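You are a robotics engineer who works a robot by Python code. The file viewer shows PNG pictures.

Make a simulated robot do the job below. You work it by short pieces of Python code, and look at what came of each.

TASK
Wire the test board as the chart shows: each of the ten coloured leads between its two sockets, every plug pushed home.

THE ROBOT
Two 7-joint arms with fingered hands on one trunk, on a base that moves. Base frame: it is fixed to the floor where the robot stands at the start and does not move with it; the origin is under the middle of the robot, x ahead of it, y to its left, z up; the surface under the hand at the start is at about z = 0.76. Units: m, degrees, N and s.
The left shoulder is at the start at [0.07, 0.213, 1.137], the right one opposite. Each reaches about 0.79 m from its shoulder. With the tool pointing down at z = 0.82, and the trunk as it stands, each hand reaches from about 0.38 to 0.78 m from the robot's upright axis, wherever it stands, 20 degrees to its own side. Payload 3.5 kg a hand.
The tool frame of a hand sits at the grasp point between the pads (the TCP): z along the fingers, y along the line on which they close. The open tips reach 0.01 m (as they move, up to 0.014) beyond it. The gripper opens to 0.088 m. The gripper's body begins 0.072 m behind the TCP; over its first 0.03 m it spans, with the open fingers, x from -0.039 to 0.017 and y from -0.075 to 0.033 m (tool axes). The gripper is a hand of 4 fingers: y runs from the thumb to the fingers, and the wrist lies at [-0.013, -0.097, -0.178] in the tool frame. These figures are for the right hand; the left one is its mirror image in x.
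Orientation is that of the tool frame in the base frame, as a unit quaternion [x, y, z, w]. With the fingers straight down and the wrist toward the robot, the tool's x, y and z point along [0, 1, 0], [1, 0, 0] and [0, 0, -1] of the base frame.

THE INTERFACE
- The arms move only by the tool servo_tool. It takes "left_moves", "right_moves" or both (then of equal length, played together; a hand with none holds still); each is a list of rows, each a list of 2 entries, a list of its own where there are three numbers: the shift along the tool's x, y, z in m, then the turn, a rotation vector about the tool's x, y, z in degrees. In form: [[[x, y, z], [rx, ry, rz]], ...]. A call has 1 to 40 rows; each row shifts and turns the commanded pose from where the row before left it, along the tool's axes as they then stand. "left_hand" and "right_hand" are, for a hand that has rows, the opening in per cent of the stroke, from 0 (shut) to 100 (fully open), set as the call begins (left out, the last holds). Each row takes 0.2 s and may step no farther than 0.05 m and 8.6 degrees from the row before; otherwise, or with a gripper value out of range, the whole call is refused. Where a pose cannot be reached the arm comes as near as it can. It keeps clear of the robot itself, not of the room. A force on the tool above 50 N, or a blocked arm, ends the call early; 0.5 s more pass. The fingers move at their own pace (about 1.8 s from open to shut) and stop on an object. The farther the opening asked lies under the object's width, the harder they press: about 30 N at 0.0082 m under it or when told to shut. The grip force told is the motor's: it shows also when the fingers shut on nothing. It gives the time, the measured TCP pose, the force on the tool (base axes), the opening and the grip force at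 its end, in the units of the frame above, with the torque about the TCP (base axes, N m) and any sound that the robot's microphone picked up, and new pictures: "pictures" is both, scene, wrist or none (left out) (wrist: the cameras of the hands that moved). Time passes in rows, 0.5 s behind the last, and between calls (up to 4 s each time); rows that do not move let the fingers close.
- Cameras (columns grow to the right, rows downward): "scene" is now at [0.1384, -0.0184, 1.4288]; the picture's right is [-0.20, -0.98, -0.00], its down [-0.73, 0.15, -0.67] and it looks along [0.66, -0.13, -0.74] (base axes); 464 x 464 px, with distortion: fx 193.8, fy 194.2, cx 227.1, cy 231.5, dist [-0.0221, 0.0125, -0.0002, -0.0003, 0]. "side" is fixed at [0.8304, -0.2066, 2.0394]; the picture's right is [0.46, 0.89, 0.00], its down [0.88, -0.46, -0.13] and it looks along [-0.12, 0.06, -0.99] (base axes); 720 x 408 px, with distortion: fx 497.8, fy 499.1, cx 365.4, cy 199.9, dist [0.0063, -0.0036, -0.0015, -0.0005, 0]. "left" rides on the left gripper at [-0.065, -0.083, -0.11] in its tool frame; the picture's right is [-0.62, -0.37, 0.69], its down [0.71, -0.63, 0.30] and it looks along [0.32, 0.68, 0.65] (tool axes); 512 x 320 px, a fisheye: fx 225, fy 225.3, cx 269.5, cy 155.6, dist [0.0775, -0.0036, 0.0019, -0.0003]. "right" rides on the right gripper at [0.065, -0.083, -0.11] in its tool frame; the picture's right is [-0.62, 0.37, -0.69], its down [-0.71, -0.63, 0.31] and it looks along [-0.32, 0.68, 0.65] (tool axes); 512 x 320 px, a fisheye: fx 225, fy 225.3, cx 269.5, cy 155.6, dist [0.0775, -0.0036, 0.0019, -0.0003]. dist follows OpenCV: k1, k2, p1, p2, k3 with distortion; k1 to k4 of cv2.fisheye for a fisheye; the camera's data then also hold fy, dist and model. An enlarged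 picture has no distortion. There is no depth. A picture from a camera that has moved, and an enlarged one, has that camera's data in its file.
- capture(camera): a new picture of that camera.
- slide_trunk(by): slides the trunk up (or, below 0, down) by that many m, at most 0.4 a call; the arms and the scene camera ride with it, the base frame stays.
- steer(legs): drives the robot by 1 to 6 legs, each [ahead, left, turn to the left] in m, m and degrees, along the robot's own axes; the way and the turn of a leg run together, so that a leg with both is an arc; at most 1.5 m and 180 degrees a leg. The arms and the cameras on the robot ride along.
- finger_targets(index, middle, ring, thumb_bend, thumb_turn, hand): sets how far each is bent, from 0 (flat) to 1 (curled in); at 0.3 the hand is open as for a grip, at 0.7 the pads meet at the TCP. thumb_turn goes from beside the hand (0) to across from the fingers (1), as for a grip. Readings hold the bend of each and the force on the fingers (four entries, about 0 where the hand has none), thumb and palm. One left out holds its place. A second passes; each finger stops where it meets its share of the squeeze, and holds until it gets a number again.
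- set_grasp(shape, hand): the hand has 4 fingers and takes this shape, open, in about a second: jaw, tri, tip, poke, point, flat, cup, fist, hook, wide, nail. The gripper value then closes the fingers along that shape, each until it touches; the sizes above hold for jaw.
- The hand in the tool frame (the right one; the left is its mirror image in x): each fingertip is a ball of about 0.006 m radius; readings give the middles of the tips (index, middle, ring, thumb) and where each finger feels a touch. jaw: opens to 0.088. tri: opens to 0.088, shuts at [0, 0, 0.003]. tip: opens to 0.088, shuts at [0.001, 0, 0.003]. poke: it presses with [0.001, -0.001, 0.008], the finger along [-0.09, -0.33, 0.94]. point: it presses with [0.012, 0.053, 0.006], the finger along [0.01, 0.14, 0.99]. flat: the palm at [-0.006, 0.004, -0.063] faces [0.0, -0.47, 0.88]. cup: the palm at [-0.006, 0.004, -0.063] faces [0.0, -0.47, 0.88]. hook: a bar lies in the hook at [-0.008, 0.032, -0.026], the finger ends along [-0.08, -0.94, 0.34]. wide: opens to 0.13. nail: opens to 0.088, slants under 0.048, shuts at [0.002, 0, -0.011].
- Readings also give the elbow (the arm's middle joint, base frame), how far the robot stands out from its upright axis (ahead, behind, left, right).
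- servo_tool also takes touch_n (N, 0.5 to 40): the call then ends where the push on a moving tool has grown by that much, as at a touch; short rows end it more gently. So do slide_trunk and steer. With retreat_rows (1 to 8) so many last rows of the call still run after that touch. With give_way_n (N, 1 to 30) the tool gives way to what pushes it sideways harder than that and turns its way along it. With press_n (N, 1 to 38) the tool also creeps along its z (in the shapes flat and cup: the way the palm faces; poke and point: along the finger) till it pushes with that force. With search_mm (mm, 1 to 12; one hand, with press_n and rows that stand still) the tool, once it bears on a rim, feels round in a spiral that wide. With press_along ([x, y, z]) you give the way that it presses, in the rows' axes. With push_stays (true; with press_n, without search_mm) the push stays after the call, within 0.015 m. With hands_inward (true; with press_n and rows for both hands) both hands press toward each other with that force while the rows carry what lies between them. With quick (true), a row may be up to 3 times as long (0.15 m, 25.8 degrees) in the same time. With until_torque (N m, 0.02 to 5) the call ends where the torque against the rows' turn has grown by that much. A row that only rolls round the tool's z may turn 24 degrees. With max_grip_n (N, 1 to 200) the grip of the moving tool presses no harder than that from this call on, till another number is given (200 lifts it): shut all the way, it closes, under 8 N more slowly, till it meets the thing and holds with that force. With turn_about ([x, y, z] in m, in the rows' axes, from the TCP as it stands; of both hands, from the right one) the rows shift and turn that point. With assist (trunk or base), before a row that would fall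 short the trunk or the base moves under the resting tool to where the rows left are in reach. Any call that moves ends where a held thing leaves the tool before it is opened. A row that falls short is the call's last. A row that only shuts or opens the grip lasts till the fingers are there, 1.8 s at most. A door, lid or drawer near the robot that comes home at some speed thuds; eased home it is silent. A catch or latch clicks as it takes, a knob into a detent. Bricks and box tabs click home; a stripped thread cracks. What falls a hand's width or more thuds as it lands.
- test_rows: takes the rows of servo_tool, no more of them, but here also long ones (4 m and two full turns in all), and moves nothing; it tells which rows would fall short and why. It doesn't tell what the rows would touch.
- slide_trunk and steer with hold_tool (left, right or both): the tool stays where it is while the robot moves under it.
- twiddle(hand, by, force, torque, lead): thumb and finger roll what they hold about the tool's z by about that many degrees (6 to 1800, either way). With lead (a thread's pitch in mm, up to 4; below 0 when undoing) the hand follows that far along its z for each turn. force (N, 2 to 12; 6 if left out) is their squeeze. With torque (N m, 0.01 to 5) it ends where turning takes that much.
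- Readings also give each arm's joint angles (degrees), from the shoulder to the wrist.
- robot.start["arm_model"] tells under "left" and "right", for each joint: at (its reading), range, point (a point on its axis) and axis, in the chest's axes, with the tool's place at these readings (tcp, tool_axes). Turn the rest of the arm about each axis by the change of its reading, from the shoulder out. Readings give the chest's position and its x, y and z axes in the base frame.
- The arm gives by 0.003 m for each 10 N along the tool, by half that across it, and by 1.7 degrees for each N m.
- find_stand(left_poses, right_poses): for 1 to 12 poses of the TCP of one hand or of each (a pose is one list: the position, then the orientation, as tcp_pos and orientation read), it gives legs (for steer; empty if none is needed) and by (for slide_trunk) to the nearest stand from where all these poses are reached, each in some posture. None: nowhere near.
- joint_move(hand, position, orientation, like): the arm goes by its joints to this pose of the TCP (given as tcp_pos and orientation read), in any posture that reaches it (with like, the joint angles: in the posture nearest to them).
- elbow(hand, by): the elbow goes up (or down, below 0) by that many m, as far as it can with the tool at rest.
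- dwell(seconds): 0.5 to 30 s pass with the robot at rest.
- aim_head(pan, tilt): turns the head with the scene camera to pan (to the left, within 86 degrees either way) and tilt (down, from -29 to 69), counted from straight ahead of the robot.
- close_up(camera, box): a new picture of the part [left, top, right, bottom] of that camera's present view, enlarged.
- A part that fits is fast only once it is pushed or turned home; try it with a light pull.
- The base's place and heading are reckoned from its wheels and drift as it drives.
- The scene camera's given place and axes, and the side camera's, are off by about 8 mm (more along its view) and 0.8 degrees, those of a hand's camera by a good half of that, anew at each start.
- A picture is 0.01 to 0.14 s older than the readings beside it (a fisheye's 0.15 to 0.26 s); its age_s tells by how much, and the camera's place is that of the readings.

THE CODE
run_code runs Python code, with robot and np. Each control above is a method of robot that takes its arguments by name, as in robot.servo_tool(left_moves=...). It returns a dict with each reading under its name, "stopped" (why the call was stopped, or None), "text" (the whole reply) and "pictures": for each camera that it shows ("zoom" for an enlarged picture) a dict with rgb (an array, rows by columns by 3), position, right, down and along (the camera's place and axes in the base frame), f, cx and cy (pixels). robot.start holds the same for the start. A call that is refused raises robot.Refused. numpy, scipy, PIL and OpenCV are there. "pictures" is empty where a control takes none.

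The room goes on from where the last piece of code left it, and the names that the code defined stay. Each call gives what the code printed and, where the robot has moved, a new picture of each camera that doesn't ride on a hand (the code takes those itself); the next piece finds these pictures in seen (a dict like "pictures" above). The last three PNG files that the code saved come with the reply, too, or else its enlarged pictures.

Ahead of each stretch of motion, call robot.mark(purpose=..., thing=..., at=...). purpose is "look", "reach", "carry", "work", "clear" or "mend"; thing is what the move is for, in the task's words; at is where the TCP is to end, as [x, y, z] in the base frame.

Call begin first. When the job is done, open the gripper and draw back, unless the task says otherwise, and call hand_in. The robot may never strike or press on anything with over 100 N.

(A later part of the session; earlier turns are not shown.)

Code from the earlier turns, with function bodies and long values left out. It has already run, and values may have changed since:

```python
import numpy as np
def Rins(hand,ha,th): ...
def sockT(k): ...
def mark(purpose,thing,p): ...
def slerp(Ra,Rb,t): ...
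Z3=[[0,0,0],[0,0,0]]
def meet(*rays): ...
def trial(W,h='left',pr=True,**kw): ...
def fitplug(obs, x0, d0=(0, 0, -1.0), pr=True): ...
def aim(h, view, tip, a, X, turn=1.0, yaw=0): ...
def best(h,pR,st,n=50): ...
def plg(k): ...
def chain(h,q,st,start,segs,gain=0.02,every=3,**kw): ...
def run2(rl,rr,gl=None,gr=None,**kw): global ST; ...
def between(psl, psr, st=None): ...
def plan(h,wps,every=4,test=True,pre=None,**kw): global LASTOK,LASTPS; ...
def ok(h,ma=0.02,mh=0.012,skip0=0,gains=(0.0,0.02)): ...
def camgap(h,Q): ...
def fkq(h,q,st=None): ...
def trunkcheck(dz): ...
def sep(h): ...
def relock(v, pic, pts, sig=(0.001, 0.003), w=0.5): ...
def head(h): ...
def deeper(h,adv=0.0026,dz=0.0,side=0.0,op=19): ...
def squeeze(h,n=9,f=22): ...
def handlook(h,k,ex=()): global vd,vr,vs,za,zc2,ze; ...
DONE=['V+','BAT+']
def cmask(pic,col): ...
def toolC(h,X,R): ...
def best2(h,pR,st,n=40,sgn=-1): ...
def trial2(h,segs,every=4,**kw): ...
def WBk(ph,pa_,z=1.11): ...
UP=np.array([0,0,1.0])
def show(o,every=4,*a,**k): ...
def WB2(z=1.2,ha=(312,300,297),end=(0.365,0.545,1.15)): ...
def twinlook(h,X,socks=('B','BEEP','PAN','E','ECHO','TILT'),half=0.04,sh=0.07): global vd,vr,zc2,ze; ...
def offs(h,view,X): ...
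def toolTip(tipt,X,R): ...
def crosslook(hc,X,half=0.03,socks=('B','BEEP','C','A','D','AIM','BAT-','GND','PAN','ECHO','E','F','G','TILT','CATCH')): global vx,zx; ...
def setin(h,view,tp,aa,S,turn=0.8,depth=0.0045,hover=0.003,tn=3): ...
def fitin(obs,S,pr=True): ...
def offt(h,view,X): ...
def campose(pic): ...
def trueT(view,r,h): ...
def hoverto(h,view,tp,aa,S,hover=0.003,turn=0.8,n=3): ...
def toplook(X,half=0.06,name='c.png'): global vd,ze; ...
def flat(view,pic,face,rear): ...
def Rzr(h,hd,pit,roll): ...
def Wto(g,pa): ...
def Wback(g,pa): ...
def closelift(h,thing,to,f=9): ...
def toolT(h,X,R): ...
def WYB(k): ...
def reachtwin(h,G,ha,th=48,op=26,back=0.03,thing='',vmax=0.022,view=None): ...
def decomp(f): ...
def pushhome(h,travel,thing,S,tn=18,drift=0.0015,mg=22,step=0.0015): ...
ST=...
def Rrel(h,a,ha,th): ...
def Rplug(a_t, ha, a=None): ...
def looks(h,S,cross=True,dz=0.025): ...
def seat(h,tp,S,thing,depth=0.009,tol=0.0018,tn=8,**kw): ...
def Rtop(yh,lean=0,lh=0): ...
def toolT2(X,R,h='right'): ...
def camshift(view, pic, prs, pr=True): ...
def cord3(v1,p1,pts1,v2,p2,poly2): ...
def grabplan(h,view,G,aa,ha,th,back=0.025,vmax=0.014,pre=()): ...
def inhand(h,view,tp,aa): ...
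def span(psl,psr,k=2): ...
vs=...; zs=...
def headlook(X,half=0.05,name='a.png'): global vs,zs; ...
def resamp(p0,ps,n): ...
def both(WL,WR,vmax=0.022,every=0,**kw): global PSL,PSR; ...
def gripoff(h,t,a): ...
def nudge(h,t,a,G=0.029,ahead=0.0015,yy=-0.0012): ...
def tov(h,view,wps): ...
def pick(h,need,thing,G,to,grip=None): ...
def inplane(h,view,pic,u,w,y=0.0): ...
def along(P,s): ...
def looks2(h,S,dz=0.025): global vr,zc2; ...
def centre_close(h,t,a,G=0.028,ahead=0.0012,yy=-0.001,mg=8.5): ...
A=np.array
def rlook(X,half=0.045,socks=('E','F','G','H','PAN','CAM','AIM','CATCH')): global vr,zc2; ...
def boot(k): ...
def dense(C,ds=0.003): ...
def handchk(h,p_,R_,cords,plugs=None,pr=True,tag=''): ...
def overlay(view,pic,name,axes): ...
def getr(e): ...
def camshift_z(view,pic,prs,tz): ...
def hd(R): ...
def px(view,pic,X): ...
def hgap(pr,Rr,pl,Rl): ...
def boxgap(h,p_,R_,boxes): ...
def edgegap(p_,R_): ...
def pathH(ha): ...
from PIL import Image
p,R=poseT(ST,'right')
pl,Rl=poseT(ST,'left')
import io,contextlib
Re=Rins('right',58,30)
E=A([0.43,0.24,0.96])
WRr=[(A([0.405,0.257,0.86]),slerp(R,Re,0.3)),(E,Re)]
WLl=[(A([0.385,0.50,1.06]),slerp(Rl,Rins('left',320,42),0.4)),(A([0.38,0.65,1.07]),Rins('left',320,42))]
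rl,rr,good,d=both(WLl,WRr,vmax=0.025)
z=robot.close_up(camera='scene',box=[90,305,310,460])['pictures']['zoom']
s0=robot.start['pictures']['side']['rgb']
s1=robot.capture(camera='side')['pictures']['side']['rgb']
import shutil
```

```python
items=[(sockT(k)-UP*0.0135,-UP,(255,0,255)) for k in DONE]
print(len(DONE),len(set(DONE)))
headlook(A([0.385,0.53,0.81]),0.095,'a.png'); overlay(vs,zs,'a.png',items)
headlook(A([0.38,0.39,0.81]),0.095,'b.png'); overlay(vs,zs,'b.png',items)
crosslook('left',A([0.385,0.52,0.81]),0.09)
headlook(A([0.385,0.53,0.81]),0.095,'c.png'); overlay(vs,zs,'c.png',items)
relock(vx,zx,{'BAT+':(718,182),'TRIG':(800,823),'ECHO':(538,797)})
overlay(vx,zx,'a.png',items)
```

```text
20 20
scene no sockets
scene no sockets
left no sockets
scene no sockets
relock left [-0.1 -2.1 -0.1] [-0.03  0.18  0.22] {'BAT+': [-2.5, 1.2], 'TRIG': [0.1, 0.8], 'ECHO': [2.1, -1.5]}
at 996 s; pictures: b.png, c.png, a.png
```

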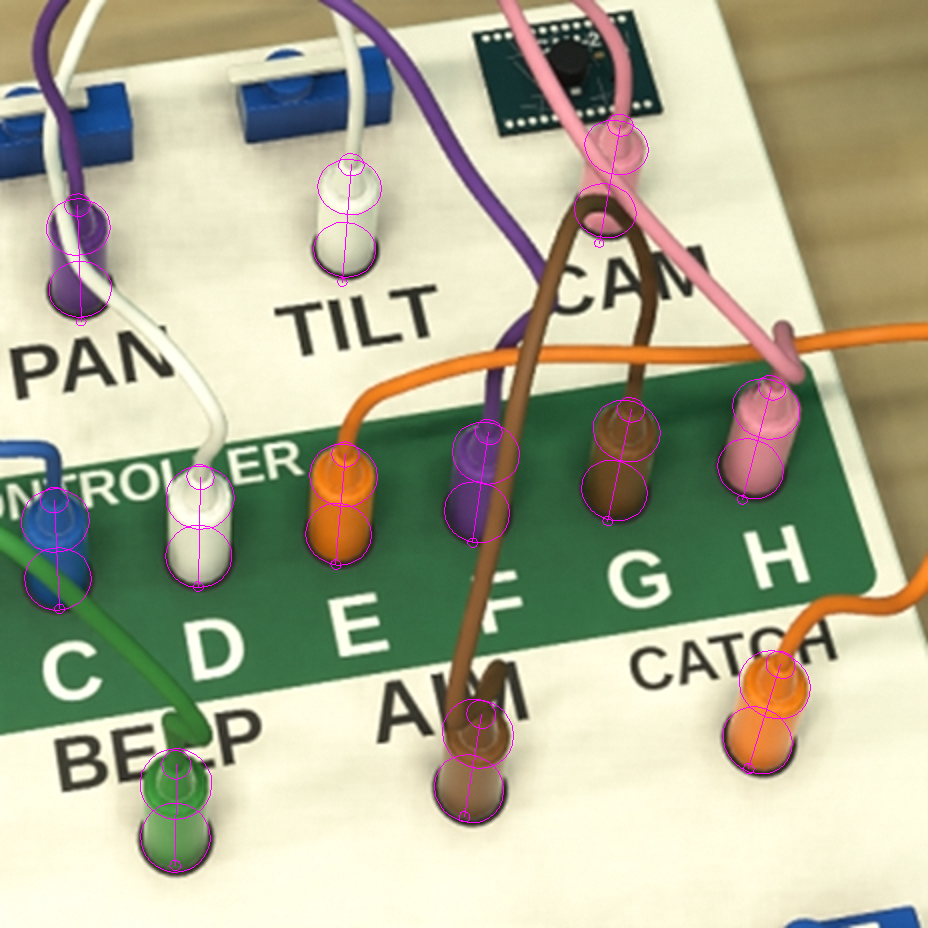

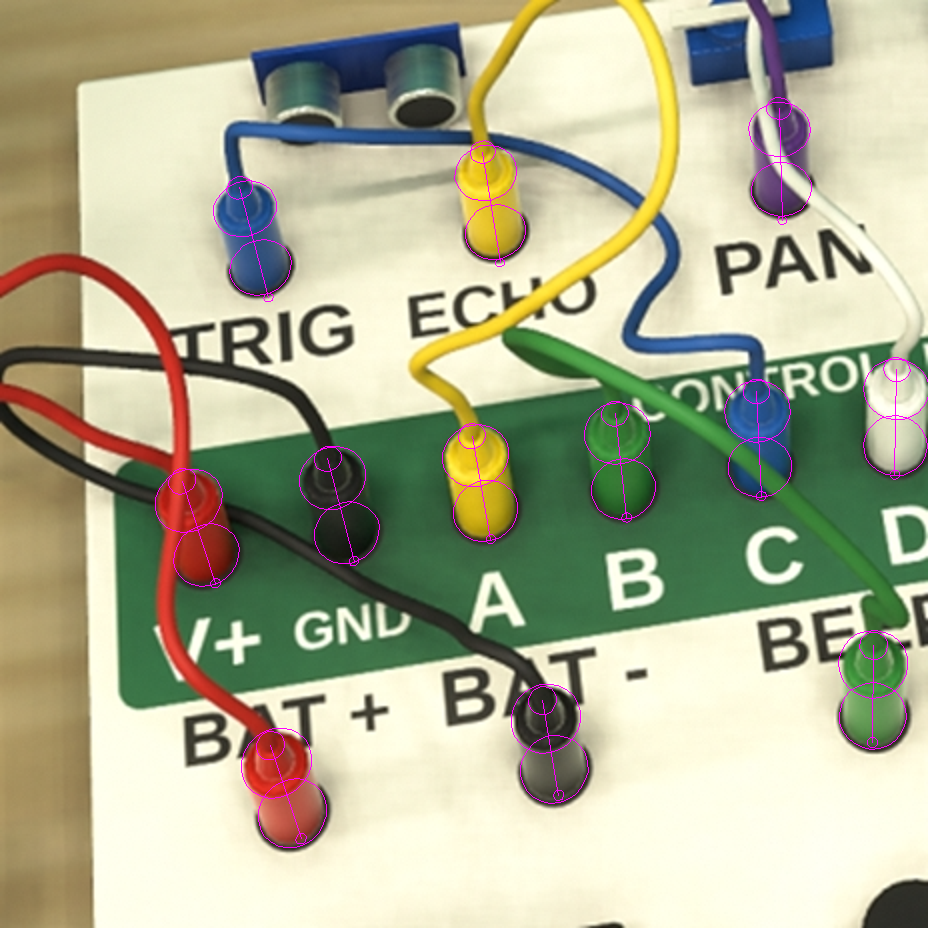

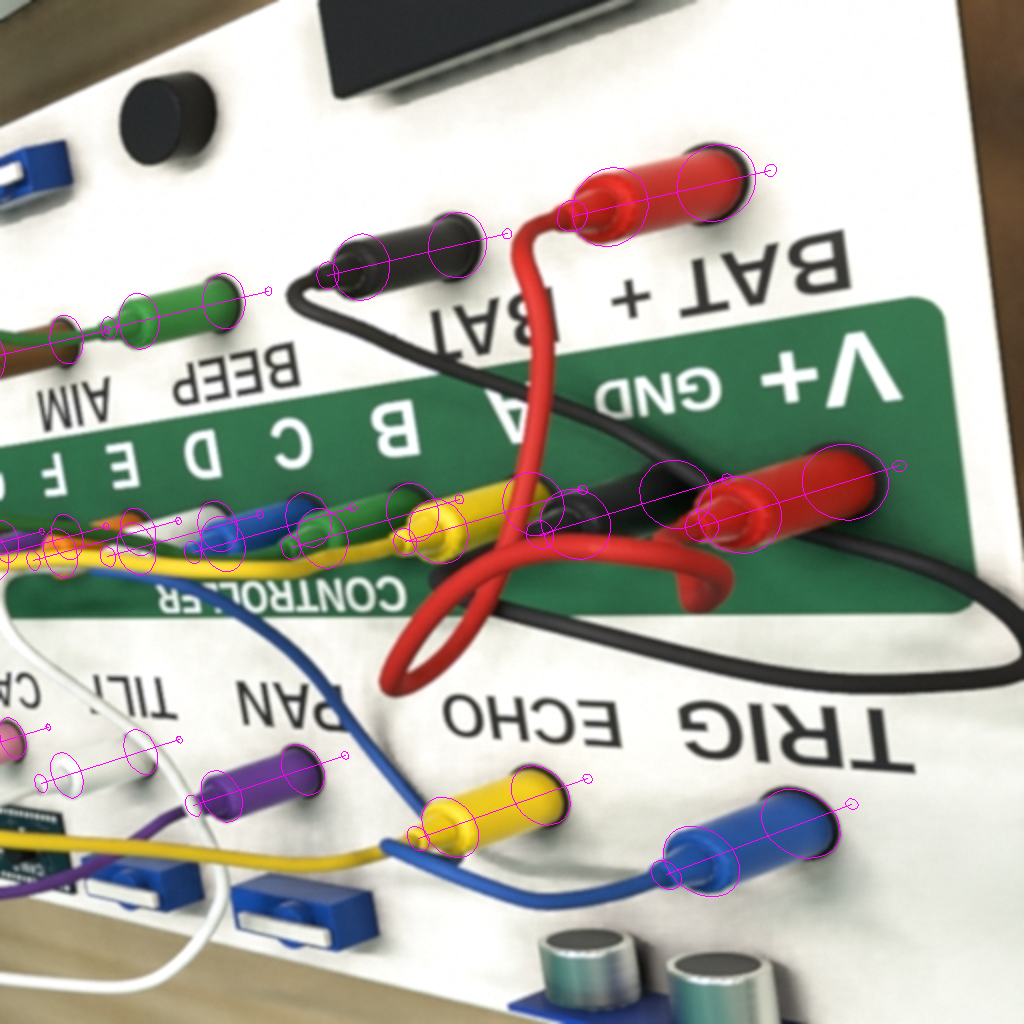

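Request:
hand_in()

```text
Handed in.
```

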